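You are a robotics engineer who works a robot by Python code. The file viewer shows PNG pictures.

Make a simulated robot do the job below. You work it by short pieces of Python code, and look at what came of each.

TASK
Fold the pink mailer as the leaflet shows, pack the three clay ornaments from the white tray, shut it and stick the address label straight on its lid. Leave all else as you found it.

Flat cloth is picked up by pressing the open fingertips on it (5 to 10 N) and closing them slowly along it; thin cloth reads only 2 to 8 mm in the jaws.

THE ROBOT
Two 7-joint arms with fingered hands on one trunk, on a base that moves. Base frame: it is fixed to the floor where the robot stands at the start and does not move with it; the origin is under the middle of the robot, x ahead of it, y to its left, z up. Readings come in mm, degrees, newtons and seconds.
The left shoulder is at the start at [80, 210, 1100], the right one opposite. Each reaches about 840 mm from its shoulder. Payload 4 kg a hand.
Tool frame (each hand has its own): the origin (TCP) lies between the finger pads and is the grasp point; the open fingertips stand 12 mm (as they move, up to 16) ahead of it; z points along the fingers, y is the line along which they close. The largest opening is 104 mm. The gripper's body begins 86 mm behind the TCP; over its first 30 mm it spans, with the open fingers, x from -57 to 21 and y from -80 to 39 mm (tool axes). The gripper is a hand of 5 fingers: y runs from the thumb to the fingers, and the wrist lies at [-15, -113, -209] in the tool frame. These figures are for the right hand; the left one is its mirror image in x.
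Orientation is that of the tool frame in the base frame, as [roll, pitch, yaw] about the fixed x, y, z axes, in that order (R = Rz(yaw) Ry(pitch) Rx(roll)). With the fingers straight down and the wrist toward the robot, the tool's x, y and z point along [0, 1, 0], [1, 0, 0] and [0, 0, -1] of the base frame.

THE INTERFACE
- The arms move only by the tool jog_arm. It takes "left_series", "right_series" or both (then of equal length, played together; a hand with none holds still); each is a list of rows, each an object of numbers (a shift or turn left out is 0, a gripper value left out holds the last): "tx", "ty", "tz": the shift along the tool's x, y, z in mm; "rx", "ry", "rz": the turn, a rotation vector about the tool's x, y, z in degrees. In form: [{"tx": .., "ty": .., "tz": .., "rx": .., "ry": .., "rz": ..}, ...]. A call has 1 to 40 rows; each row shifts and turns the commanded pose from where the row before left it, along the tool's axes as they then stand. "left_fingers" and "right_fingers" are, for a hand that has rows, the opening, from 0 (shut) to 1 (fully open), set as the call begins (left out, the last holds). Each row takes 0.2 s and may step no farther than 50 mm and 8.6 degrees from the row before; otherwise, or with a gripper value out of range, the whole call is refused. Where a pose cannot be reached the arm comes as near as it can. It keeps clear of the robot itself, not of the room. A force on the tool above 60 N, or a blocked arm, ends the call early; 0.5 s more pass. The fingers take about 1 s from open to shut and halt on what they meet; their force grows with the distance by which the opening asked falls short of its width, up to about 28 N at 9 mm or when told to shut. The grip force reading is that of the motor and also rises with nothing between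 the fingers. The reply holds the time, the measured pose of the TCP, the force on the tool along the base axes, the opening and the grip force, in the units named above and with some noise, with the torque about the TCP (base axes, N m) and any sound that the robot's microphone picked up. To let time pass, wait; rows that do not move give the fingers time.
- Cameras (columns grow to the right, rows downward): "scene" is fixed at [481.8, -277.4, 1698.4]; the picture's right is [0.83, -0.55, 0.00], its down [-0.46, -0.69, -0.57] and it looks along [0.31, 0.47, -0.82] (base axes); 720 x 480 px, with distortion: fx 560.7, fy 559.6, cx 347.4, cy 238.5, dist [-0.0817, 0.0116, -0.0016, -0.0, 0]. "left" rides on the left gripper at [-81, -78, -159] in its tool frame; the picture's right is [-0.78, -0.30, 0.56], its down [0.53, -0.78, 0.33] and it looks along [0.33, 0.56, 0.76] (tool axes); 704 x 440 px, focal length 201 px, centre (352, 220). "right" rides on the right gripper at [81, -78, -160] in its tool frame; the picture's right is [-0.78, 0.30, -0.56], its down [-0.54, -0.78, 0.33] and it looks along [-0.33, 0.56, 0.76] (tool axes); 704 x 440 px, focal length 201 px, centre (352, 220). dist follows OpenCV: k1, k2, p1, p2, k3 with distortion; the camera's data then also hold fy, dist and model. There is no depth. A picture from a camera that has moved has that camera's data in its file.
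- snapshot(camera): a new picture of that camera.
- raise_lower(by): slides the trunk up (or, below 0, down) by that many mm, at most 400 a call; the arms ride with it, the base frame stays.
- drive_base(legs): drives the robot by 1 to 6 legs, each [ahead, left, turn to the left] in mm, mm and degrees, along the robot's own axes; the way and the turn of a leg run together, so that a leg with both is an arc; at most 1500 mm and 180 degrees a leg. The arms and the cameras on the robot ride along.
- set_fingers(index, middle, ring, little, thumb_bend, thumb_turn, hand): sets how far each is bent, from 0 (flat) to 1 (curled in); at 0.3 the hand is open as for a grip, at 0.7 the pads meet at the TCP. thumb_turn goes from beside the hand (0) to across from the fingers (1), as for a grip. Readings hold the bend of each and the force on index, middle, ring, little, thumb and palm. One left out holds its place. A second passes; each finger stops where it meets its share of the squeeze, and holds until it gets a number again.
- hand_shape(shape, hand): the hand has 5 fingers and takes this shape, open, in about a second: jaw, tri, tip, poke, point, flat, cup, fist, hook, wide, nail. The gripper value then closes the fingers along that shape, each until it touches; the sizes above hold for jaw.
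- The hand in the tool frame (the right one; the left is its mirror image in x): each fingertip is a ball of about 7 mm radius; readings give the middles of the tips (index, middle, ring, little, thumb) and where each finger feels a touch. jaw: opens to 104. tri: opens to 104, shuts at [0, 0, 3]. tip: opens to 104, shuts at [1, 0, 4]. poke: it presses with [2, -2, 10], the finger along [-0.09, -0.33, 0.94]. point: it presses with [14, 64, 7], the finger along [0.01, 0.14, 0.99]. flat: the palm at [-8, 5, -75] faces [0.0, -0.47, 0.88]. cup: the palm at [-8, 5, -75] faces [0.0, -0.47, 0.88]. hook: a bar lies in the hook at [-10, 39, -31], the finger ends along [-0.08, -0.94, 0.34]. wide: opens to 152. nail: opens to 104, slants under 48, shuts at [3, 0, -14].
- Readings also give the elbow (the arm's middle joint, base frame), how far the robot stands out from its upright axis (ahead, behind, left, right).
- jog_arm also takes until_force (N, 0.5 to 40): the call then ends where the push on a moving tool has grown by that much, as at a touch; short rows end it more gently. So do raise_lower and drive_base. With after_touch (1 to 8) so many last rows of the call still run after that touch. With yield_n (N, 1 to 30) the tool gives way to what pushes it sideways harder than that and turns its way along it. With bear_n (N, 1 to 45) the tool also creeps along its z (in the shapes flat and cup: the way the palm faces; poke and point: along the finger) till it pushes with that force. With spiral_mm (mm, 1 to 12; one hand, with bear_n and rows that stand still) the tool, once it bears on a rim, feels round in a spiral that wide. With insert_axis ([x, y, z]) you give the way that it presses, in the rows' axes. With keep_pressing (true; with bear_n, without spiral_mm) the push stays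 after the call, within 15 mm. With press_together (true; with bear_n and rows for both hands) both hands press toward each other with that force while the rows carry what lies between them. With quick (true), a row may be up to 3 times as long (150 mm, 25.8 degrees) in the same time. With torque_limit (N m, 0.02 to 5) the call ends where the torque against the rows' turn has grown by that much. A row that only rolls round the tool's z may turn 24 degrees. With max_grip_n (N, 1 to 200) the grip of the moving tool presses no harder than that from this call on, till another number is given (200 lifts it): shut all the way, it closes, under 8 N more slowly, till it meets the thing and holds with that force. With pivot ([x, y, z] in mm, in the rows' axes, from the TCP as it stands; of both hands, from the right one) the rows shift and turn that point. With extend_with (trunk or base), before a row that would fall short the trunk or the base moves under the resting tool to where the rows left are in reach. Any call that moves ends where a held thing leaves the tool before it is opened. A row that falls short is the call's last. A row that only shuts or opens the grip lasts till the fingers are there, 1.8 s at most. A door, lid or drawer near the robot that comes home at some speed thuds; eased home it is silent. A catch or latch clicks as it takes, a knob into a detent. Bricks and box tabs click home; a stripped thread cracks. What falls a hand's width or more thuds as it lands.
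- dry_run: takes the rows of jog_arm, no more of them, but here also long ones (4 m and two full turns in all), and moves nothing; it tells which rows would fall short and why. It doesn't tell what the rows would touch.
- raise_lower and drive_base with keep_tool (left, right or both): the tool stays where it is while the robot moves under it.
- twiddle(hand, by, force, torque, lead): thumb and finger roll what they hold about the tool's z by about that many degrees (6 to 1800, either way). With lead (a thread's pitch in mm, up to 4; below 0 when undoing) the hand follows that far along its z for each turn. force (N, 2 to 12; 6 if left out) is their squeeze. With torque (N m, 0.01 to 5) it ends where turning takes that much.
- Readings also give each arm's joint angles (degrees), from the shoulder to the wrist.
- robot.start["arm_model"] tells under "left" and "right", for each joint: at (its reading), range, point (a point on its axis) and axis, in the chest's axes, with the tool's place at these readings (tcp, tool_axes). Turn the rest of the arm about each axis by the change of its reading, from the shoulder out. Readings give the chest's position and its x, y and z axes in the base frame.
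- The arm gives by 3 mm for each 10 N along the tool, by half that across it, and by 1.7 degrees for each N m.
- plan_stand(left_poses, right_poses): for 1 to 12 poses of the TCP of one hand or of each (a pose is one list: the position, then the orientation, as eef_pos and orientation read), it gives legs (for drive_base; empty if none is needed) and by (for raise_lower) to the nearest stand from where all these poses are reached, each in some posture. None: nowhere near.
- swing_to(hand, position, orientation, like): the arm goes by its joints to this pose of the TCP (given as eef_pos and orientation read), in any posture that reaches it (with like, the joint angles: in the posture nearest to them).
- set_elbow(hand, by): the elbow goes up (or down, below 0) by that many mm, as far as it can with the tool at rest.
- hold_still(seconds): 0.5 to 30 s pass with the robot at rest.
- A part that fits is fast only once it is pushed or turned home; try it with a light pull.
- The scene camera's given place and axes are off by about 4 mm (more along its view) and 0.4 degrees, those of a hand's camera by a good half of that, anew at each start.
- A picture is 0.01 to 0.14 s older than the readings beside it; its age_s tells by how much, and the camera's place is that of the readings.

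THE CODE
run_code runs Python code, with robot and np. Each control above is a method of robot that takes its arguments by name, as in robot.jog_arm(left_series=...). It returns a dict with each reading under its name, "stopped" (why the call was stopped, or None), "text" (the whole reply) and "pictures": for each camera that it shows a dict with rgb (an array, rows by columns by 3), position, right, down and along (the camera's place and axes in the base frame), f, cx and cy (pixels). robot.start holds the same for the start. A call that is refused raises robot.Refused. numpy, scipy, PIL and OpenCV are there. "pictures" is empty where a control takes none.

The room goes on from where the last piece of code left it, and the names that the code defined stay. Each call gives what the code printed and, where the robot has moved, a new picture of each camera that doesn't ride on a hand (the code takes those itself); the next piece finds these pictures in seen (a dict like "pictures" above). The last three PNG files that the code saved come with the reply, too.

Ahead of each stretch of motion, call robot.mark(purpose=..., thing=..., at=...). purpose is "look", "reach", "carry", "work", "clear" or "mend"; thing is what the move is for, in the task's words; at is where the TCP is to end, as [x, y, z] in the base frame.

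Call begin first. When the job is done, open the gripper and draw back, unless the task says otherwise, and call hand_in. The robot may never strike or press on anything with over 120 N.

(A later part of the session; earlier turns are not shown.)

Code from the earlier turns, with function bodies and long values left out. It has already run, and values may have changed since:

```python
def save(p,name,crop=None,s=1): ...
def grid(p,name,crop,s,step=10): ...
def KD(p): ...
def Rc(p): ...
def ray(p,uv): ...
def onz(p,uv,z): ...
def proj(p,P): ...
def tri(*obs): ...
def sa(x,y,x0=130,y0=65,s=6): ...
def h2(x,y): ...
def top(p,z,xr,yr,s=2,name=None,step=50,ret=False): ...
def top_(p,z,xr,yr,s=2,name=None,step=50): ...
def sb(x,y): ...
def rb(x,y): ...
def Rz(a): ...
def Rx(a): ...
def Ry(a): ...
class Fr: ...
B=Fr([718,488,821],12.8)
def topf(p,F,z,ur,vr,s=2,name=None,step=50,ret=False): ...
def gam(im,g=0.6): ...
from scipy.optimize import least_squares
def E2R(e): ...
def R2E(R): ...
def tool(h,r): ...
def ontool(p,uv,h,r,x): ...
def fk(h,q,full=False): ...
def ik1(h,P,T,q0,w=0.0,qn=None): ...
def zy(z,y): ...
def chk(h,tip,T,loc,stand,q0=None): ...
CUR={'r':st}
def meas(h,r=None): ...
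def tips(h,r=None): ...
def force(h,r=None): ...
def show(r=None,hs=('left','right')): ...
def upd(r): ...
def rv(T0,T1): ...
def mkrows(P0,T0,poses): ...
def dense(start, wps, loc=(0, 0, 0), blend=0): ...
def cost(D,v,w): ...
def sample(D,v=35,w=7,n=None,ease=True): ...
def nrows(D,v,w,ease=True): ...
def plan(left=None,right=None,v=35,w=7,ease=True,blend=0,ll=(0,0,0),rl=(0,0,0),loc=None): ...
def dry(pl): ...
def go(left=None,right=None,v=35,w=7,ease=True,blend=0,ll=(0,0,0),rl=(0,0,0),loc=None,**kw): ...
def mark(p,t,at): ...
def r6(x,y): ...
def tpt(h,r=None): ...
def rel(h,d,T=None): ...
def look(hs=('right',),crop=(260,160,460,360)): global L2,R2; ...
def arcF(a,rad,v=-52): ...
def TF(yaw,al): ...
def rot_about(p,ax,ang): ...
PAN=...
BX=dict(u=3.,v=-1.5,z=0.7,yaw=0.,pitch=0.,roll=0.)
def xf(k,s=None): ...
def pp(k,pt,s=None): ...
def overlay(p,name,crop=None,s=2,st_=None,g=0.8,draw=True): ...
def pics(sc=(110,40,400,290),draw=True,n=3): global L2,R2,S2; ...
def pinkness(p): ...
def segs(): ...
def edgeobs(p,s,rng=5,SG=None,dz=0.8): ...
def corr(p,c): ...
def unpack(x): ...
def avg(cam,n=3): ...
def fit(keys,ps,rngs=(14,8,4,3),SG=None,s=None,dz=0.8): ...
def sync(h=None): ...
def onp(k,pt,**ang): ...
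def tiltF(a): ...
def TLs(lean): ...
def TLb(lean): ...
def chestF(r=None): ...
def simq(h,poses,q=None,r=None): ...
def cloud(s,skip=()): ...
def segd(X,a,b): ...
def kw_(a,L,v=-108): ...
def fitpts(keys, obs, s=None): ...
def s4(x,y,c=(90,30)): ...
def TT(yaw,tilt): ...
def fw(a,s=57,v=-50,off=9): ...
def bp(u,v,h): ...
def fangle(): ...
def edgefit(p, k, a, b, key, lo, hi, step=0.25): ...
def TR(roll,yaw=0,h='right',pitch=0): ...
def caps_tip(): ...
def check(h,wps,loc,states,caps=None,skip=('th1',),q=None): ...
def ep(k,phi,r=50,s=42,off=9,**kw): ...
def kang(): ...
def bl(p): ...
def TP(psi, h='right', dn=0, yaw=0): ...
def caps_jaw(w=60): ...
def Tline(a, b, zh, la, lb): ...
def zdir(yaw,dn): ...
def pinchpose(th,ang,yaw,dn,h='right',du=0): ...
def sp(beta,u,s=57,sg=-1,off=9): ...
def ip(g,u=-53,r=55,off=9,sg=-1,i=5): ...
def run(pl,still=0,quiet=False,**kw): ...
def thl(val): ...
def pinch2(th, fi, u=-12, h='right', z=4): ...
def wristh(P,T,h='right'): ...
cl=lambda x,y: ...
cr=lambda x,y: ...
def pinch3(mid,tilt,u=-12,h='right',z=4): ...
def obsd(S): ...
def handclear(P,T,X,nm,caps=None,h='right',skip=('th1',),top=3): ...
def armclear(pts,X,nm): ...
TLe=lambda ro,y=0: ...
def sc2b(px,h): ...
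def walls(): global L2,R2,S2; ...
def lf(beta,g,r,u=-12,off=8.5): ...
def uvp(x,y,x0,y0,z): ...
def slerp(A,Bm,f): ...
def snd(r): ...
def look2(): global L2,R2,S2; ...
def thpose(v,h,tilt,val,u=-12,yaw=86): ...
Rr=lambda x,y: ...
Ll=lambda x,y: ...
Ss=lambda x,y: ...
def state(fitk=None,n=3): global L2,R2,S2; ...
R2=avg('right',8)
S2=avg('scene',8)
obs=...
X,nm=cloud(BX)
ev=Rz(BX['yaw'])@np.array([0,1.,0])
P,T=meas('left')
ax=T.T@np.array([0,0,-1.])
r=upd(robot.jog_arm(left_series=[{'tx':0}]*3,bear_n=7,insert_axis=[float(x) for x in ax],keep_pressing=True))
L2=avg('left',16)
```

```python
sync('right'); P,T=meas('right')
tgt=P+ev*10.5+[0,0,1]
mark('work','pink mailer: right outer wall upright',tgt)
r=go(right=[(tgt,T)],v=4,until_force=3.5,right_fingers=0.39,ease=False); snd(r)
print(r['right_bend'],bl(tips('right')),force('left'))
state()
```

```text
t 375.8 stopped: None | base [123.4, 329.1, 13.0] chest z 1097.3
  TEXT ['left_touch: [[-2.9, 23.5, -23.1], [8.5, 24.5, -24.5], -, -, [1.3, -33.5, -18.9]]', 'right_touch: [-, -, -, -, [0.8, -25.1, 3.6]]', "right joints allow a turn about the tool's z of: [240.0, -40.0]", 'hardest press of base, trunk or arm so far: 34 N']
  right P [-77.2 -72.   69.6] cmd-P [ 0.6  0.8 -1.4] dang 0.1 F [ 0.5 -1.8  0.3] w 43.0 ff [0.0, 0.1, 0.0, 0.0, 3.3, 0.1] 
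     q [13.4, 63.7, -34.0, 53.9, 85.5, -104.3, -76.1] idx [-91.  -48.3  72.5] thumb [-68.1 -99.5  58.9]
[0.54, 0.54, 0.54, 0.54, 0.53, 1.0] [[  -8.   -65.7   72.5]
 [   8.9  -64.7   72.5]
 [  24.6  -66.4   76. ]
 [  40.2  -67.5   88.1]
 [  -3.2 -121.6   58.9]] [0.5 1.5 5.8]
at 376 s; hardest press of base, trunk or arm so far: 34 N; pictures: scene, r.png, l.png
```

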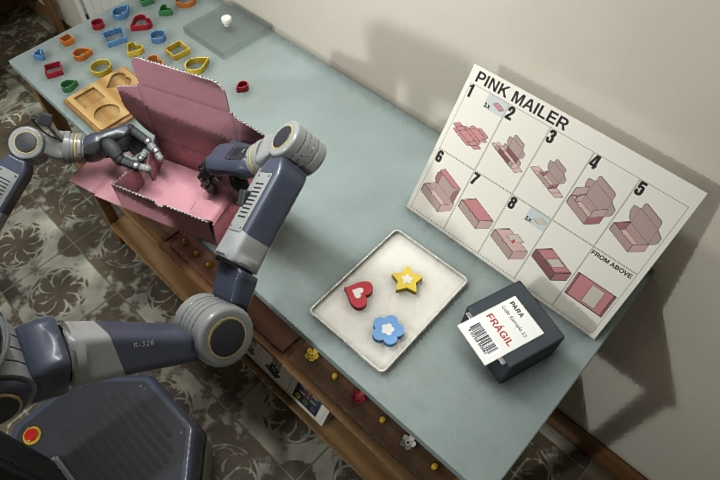

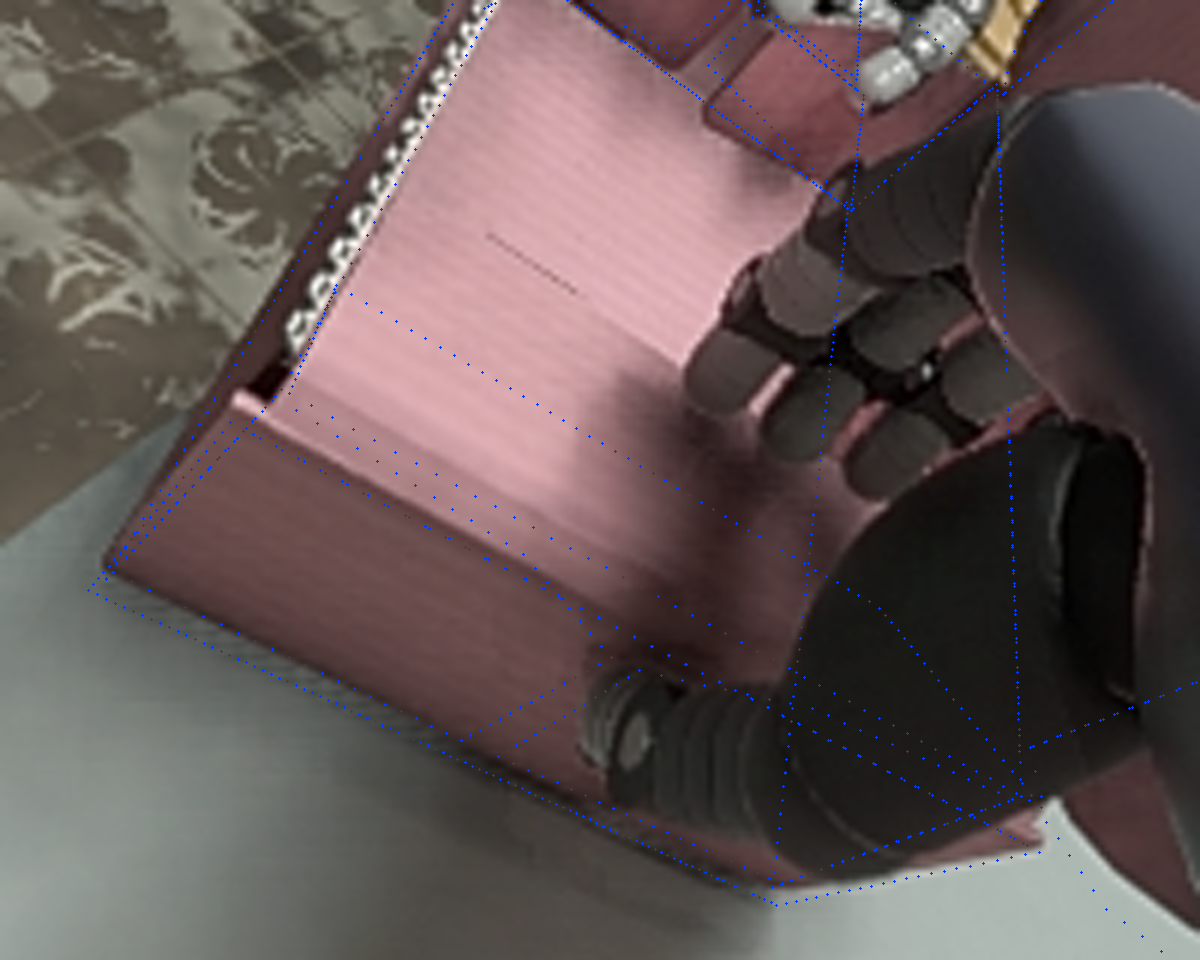

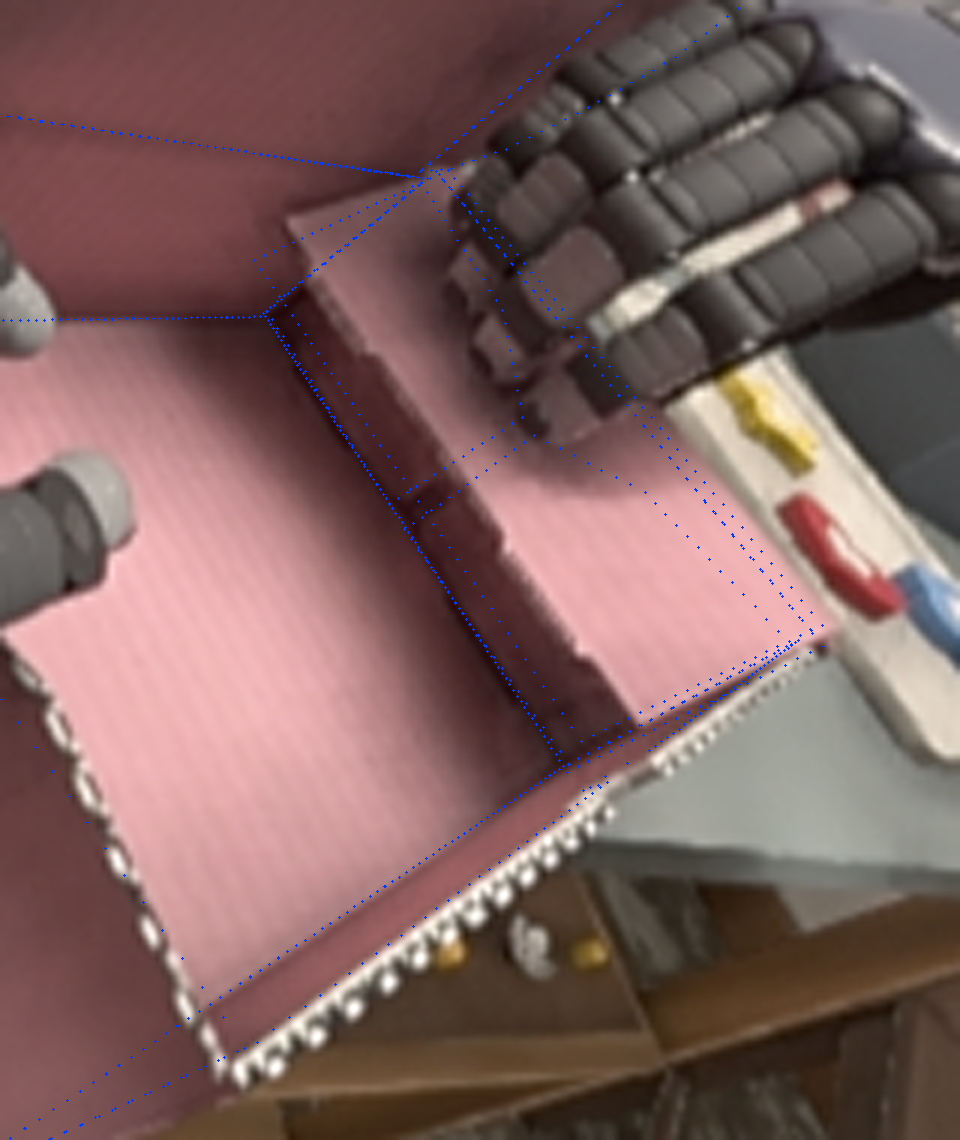

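```python
R2=avg('right',8); L2=avg('left',8); S2=avg('scene',8)
overlay(S2,'s.png',(60,40,340,280),4,g=1,draw=False)
overlay(R2,'r.png',(200,60,520,360),4,draw=False)
overlay(R2,'r2.png',(370,270,440,330),16,g=0.6,draw=False)
```

```text
at 376 s; hardest press of base, trunk or arm so far: 34 N; pictures: s.png, r.png, r2.png
```

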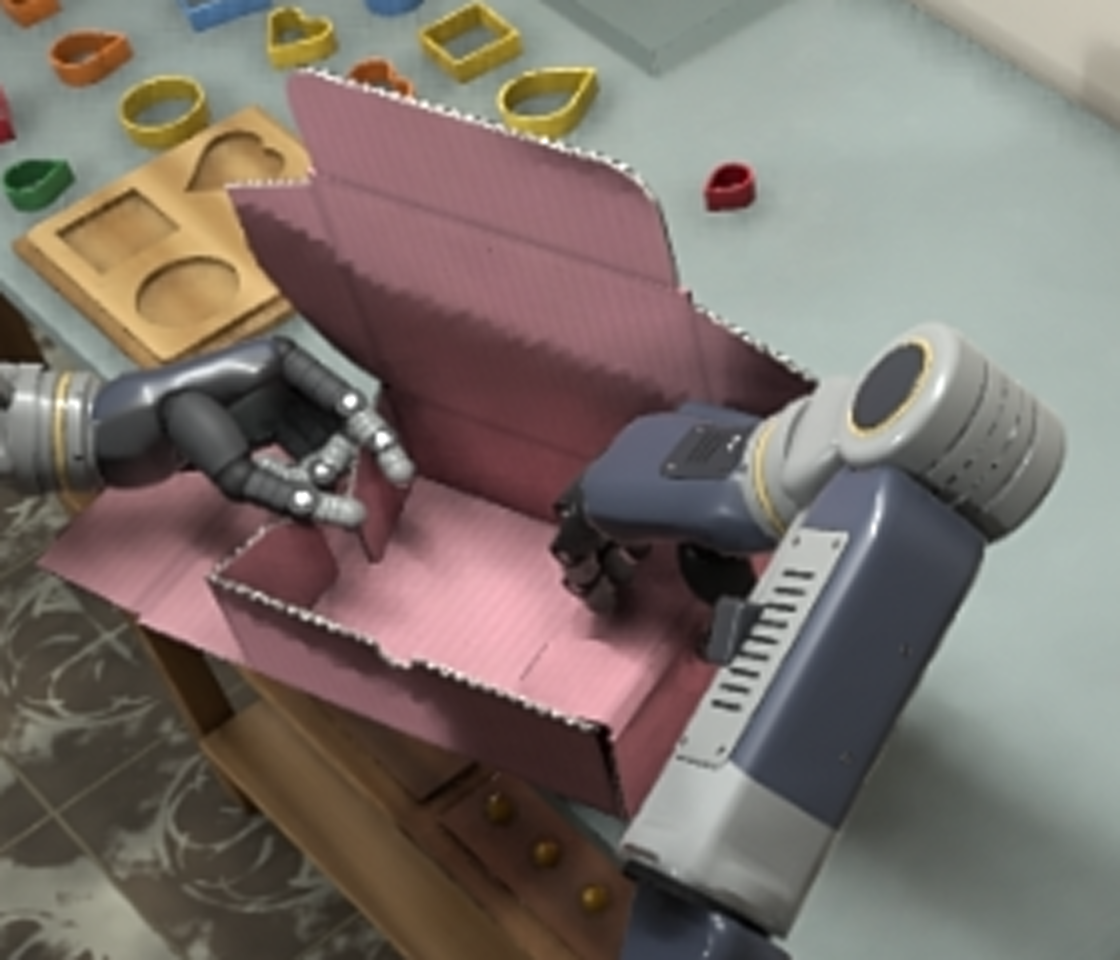

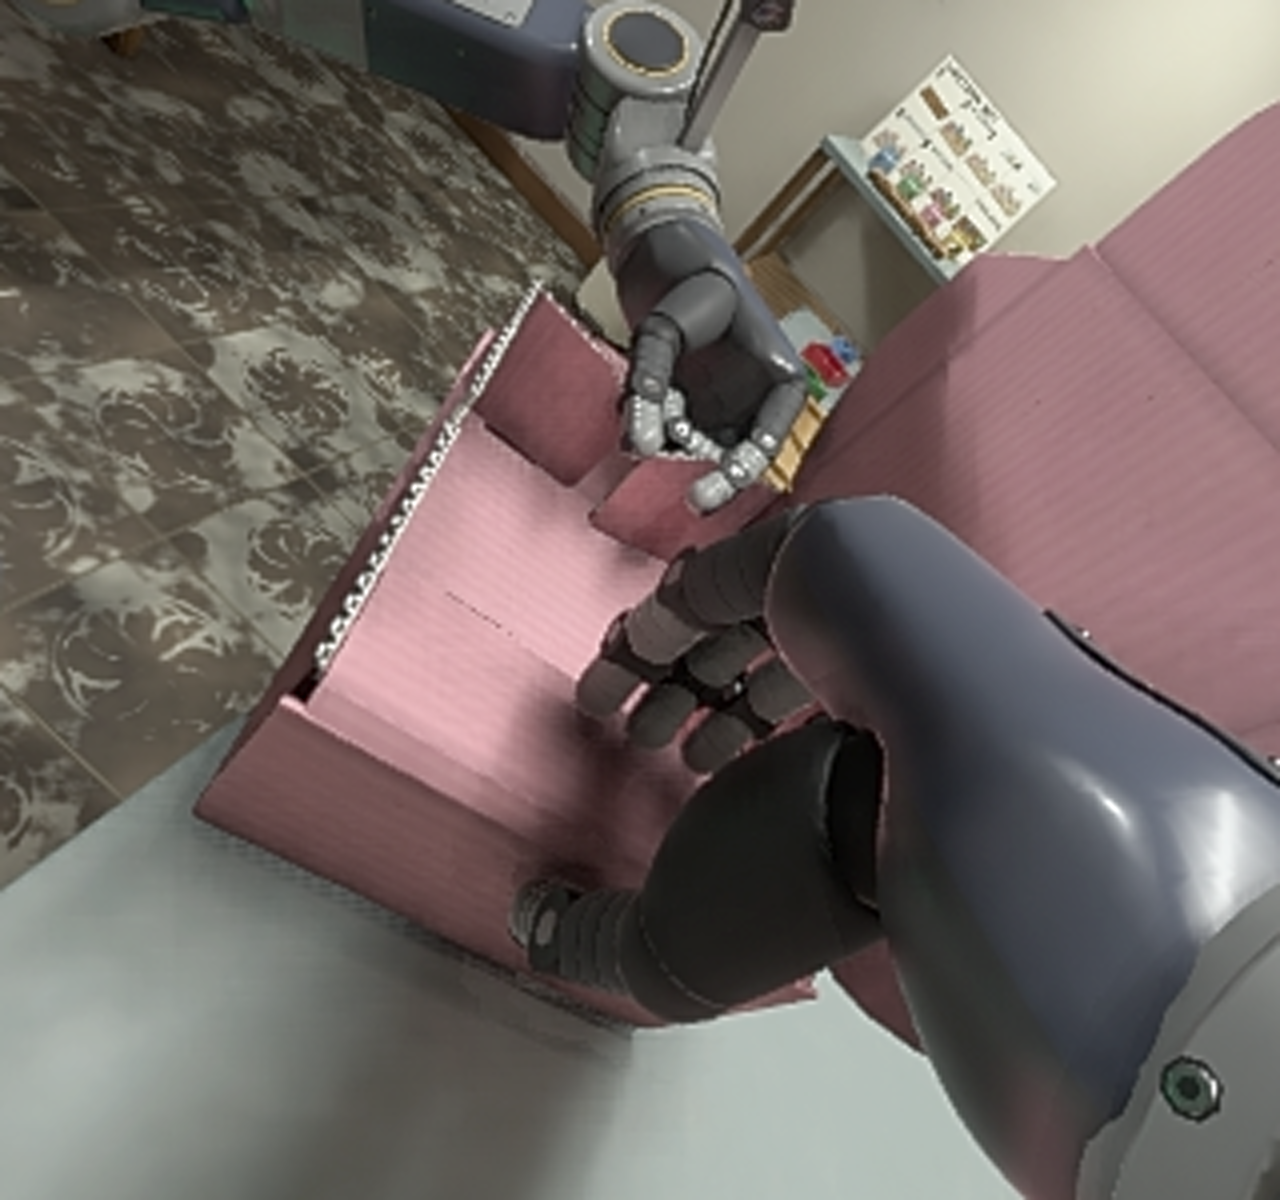

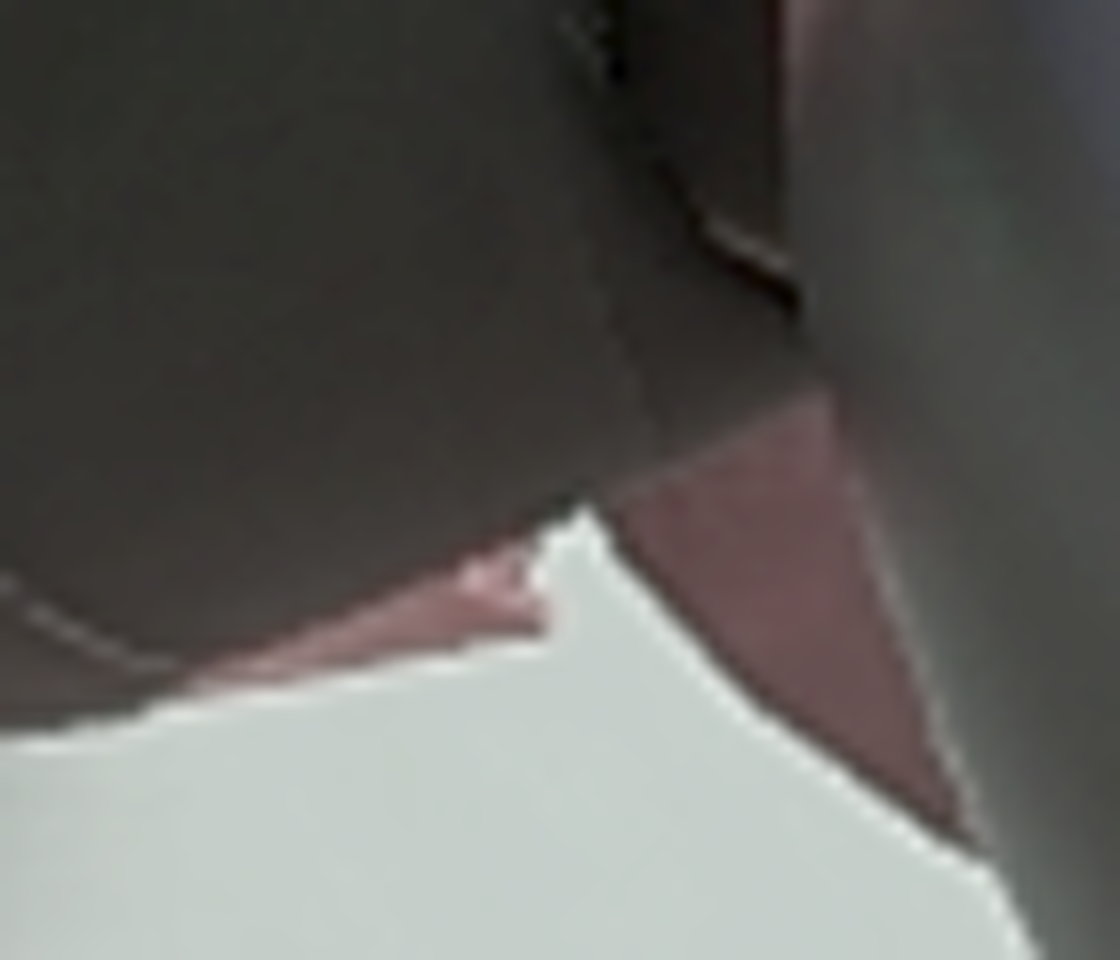

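```python
obs=[(R2,Rr(194,812),'floor',[(-73,-114,0)]),(R2,Rr(816,996),'oR',[(73,-183,-1)]),(R2,Rr(280,700),'oR',[(-73,-183,-1)]),(R2,Rr(540,285),'F',[(-140.5,110,0)]),(R2,Rr(319,672),'F',[(-140.5,-110,0)]),
(R2,Rr(978,255),'wL',[(252,162,0)]),(R2,Rr(635,1028),'floor',[(73,-114,0)]),
(S2,Ss(209,578),'F',[(-140.5,110,0)]),(S2,Ss(600,730),'F',[(-140.5,-110,0)]),(S2,Ss(626,816),'floor',[(-73,-114,0)]),(S2,Ss(228,187),'wL',[(252,162,0)]),(S2,Ss(817,382),'wR',[(252,-162,0)]),(S2,Ss(38,565),'iL',[(-66,256,0)]),
(L2,uvp(287,218,360,190,6),'iR',[(66,-256,0)]),(L2,uvp(640,722,360,190,6),'iR',[(-66,-256,0)]),(L2,uvp(225,1075,360,190,6),'F',[(-140.5,110,0)]),(L2,uvp(838,632,360,190,6),'iR',[(-69,-189.5,-1)])]
fitpts(['u','v','yaw','F','K','oR','rR','iR','oL'],obs)
def onpanel(p,uv,k,off=0):
    M=xf(k); Mi=np.linalg.inv(M)
    def res(x): return proj(p,B.w(pp(k,np.array([[x[0],x[1],off]]))))[0]-uv
    c=np.mean(np.array(PAN[k][3])[:,:2],0); return least_squares(res,c).x
for xy in [(590,505),(750,715),(985,860),(1030,955)]:
    q=onpanel(R2,uvp(*xy,370,270,16),'wR'); print(q,bl(pp('wR',q)))
for k,pt in [('oR',(73,-183,0)),('rR',(69,-189.5,0)),('rR',(69,-189.5,-1.5)),('iR',(69,-189.5,-1.5)),('iR',(68.5,-200,-1.5))]: print(k,bl(pp(k,pt)))
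overlay(R2,'r2.png',(370,270,440,330),16,g=0.6)
overlay(R2,'r.png',(245,190,345,280),12,g=0.6)
print(bl(tips('left')),bl(meas('left')[0]))
```

```text
fitpts {'u': -107.5, 'v': 22.3, 'yaw': 19.0, 'F': 91.3, 'K': 91.3, 'oR': 84.2, 'rR': 14.0, 'iR': 102.3, 'oL': 0.2} res [-1.4  0.  -1.5 -0.9 -0.2  0.8 -0.3 -1.2 -0.7 -0.1 -0.2 -0.5  0.8 -0.8  0.4 -1.6 -0.6 -1.2  1.   0.9  0.2 -0.6  0.5  0.3  0.4 -0.3 -0.5 -0.2 -0.1 -0.5 -0.4 -0.1 -0.5
 -1.4]
[ 149.8 -117.9] [  69.6 -117.9   79.2]
[ 160.7 -133.2] [  69.2 -133.2   90. ]
[ 174.7 -143.8] [  68.8 -143.8  104.1]
[ 176.6 -148.7] [  68.7 -148.7  106. ]
oR [  73.  -120.    70.5]
rR [  69.  -119.1   77. ]
rR [  69.  -120.6   77.2]
iR [  69.  -118.6   78.4]
iR [  68.5 -108.7   74.7]
[[ 29.1  71.2  59.3]
 [  2.8 122.9  57.3]
 [ 12.1 145.6  48.8]
 [ 13.9 154.1  39.2]
 [ -3.5  77.9  59.7]] [17.2 81.2 53.6]
at 376 s; hardest press of base, trunk or arm so far: 34 N; pictures: r2.png, r.png
```

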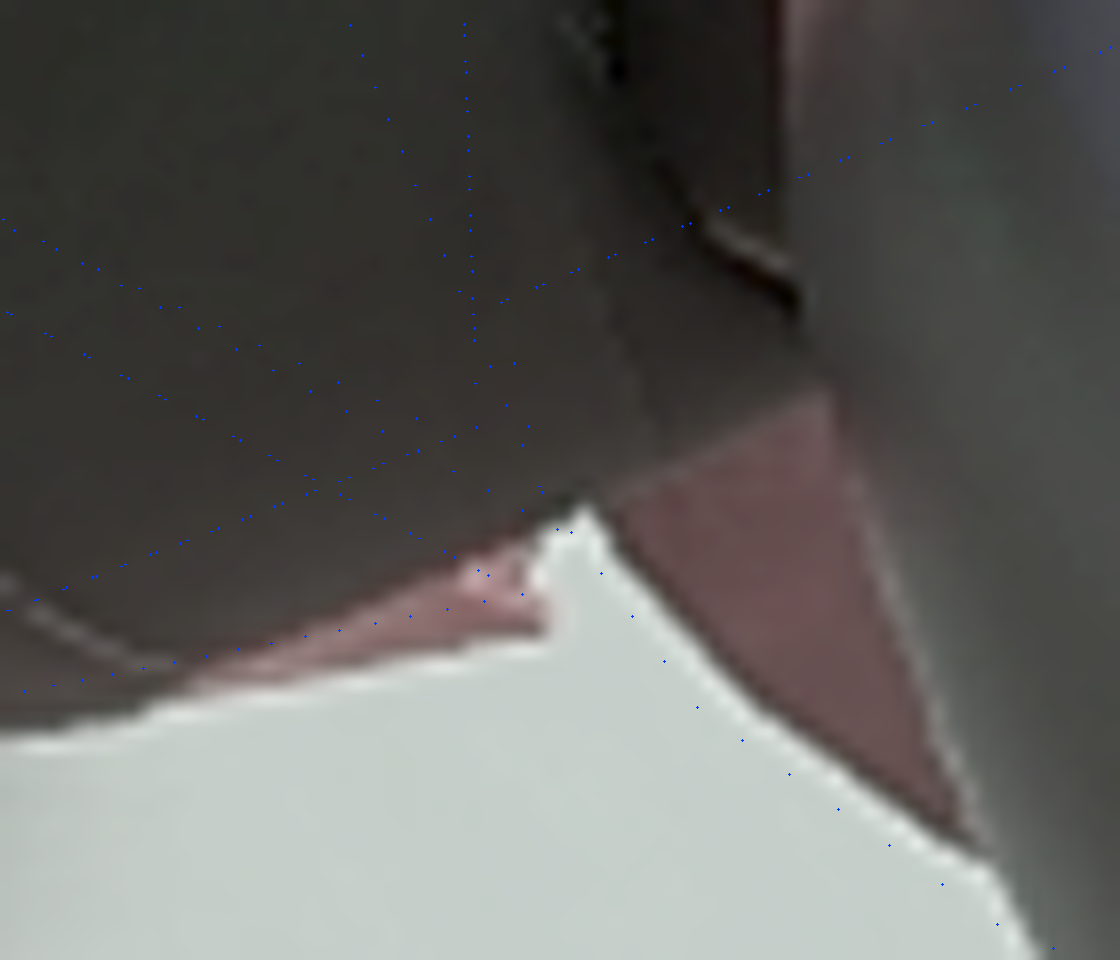

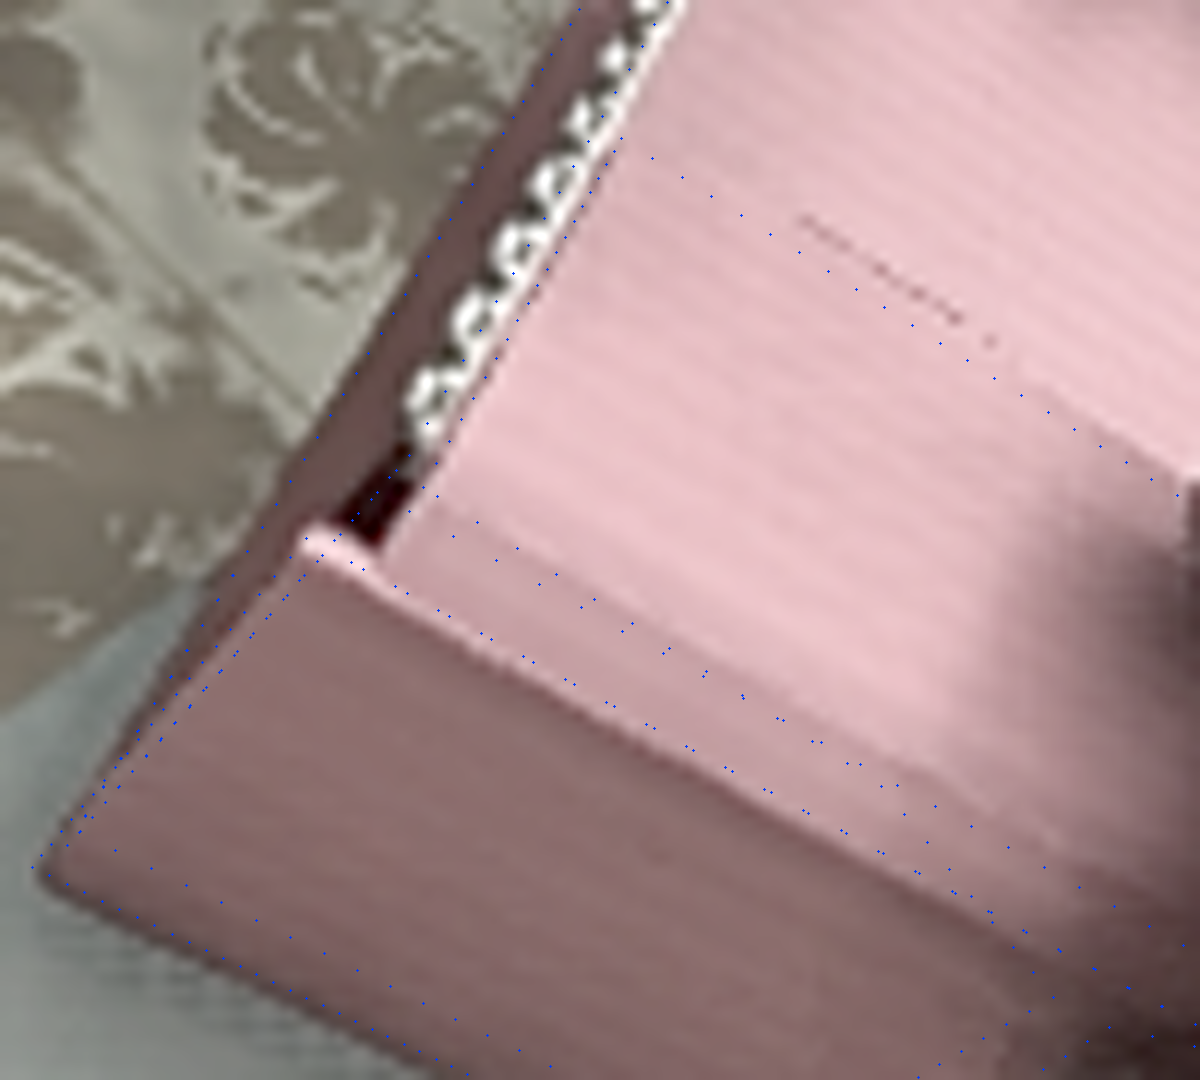

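```python
ev=Rz(BX['yaw'])@np.array([0,1.,0]); eu=Rz(BX['yaw'])@np.array([1.,0,0])
sync(); PL,TL=meas('left'); PR,TR_=meas('right')
mark('mend','pink mailer: let the back wall lean out so the wing clears the ridge',PL+ev*6+[0,0,2.5])
r=go(left=[(PL+ev*6+[0,0,2.5],TL)],right=[(PR-ev*1.5,TR_)],v=4,still=1); snd(r)
S2=avg('scene',6); R2=avg('right',6); L2=avg('left',6)
overlay(S2,'s.png',(60,40,340,280),4,g=1)
overlay(R2,'r.png',(200,60,520,360),4)
```

```text
t 377.6 stopped: stopped in row 3 (left hand): the held thing left the tool; the commanded pose is now the measured one | base [123.4, 329.2, 13.0] chest z 1097.3
  TEXT ['left_touch: [[-1.8, 21.0, -19.9], [8.3, 27.3, -23.2], -, -, -]', 'right_touch: [-, -, -, -, [0.0, -18.5, 2.3]]', "left joints allow a turn about the tool's z of: [180.0, -150.0]", "right joints allow a turn about the tool's z of: [240.0, -40.0]", 'hardest press of base, trunk or arm so far: 34 N', 'stopped in row 3 (left hand): the held thing left the tool; the commanded pose is now the measured one']
  left P [-119.6  109.    56.6] cmd-P [-0.1  1.3 -0.5] dang 0.2 F [-0.6  0.2  1.8] w 19.0 ff [1.6, 1.1, 0.0, 0.1, 0.1, 0.1] 
     q [69.7, 4.7, -51.7, 108.3, 66.9, -63.5, 17.8] idx [-105.2  103.4   62.3] thumb [-139.4   98.9   61.1]
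  right P [-76.9 -71.2  68.2] cmd-P [ 0.2 -2.2  1.4] dang 0.1 F [ 0.5  0.4 -0.5] w 39.8 ff [0.1, 0.2, 0.0, 0.2, 0.6, 0.0] 
     q [13.4, 63.7, -34.0, 53.8, 85.6, -104.3, -76.2] idx [-90.7 -47.6  71.2] thumb [-68.9 -93.9  60.1]
!! stopped: stopped in row 3 (left hand): the held thing left the tool; the commanded pose is now the measured one
  >> ['stopped in row 3 (left hand): the held thing left the tool; the commanded pose is now the measured one']
at 378 s; hardest press of base, trunk or arm so far: 34 N; pictures: scene, s.png, r.png
```

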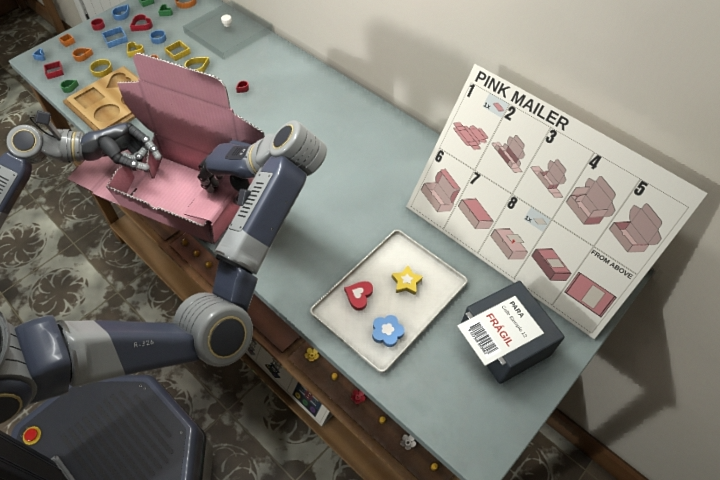

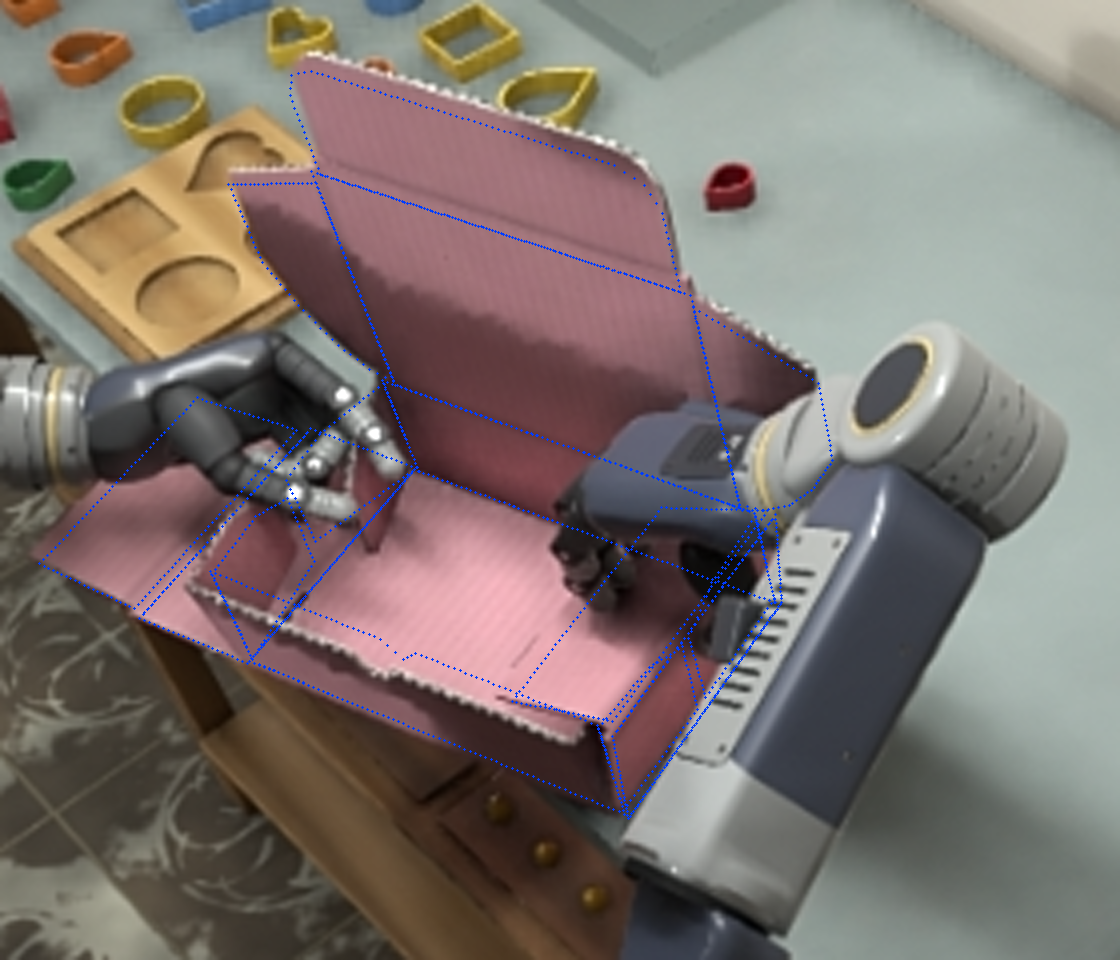

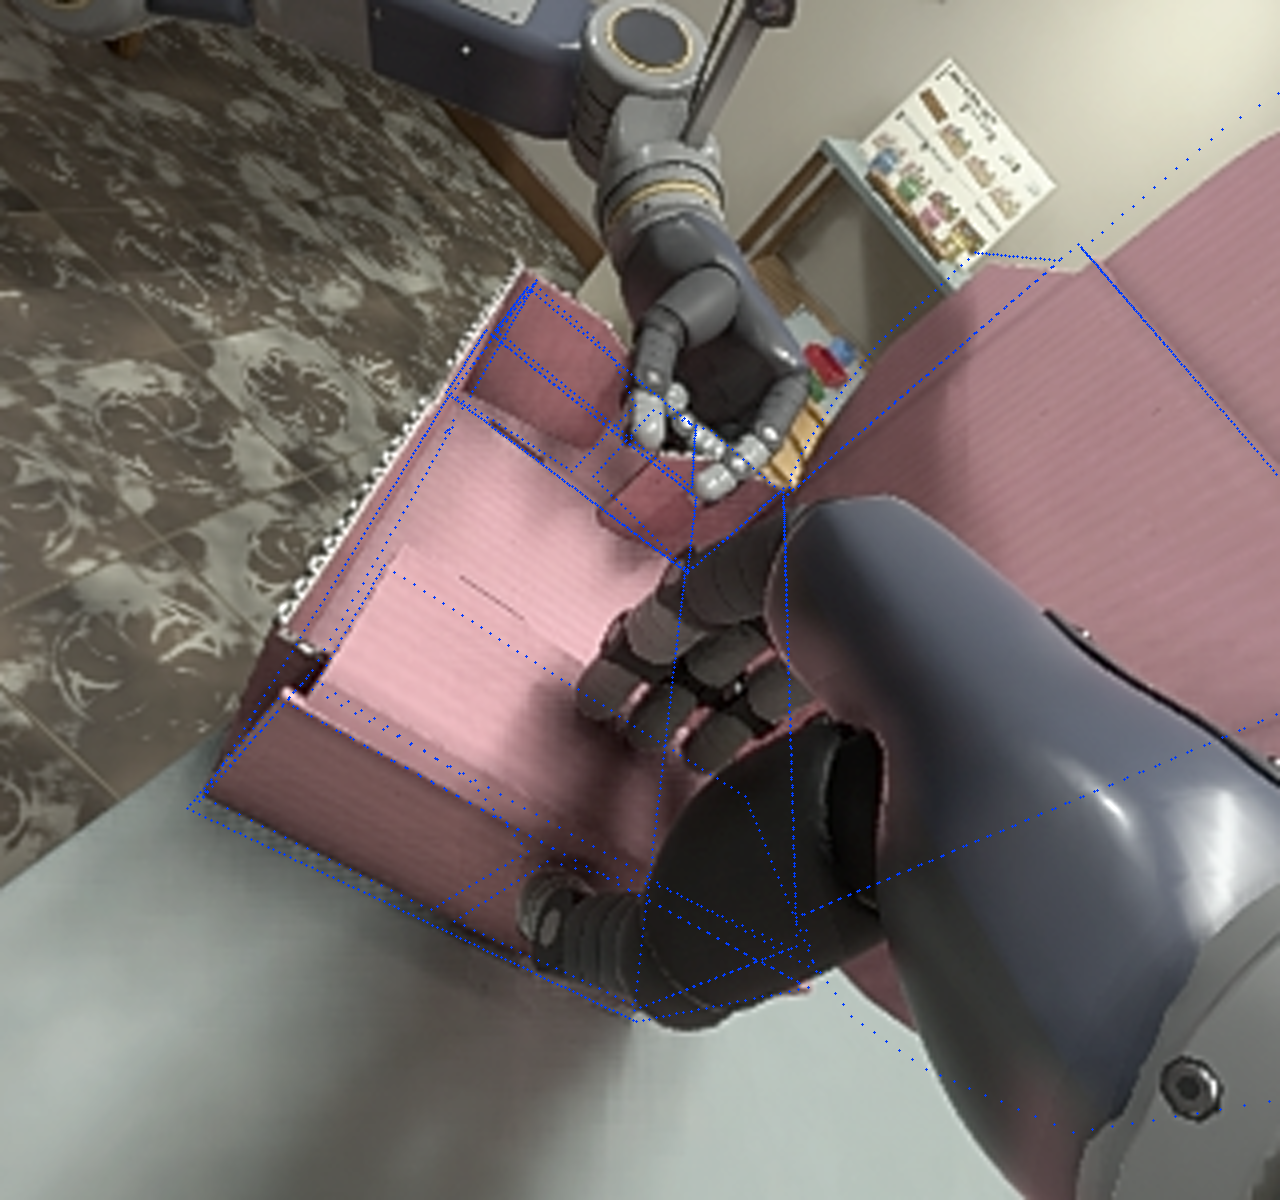

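```python
print(CUR['r']['left_fingertips'],CUR['r']['left_bend'],CUR['r']['right_fingertips'],CUR['r']['right_bend'])
print(B.l(CUR['r']['left_elbow']),B.l(CUR['r']['right_elbow']))
overlay(S2,'s.png',(60,40,340,280),4,g=1,draw=False)
overlay(R2,'r.png',(200,60,520,360),4,draw=False)
overlay(L2,'l.png',(360,190,520,380),6,draw=False)
```

```text
[[-7.5, 13.1, 6.7], [8.3, -18.5, -39.3], [24.2, -12.1, -58.8], [36.1, -11.7, -63.9], [-7.0, -21.3, 3.3]] [0.63, 0.91, 0.98, 0.98, 0.61, 0.97] [[5.7, 26.7, 3.7], [-11.2, 28.0, 4.1], [-26.9, 27.4, 0.3], [-42.6, 29.6, -11.6], [-0.5, -25.3, 2.0]] [0.54, 0.54, 0.54, 0.54, 0.55, 1.0]
[-540.   203.7  -24.2] [-279.6 -305.5  126.8]
at 378 s; hardest press of base, trunk or arm so far: 34 N; pictures: s.png, r.png, l.png
```

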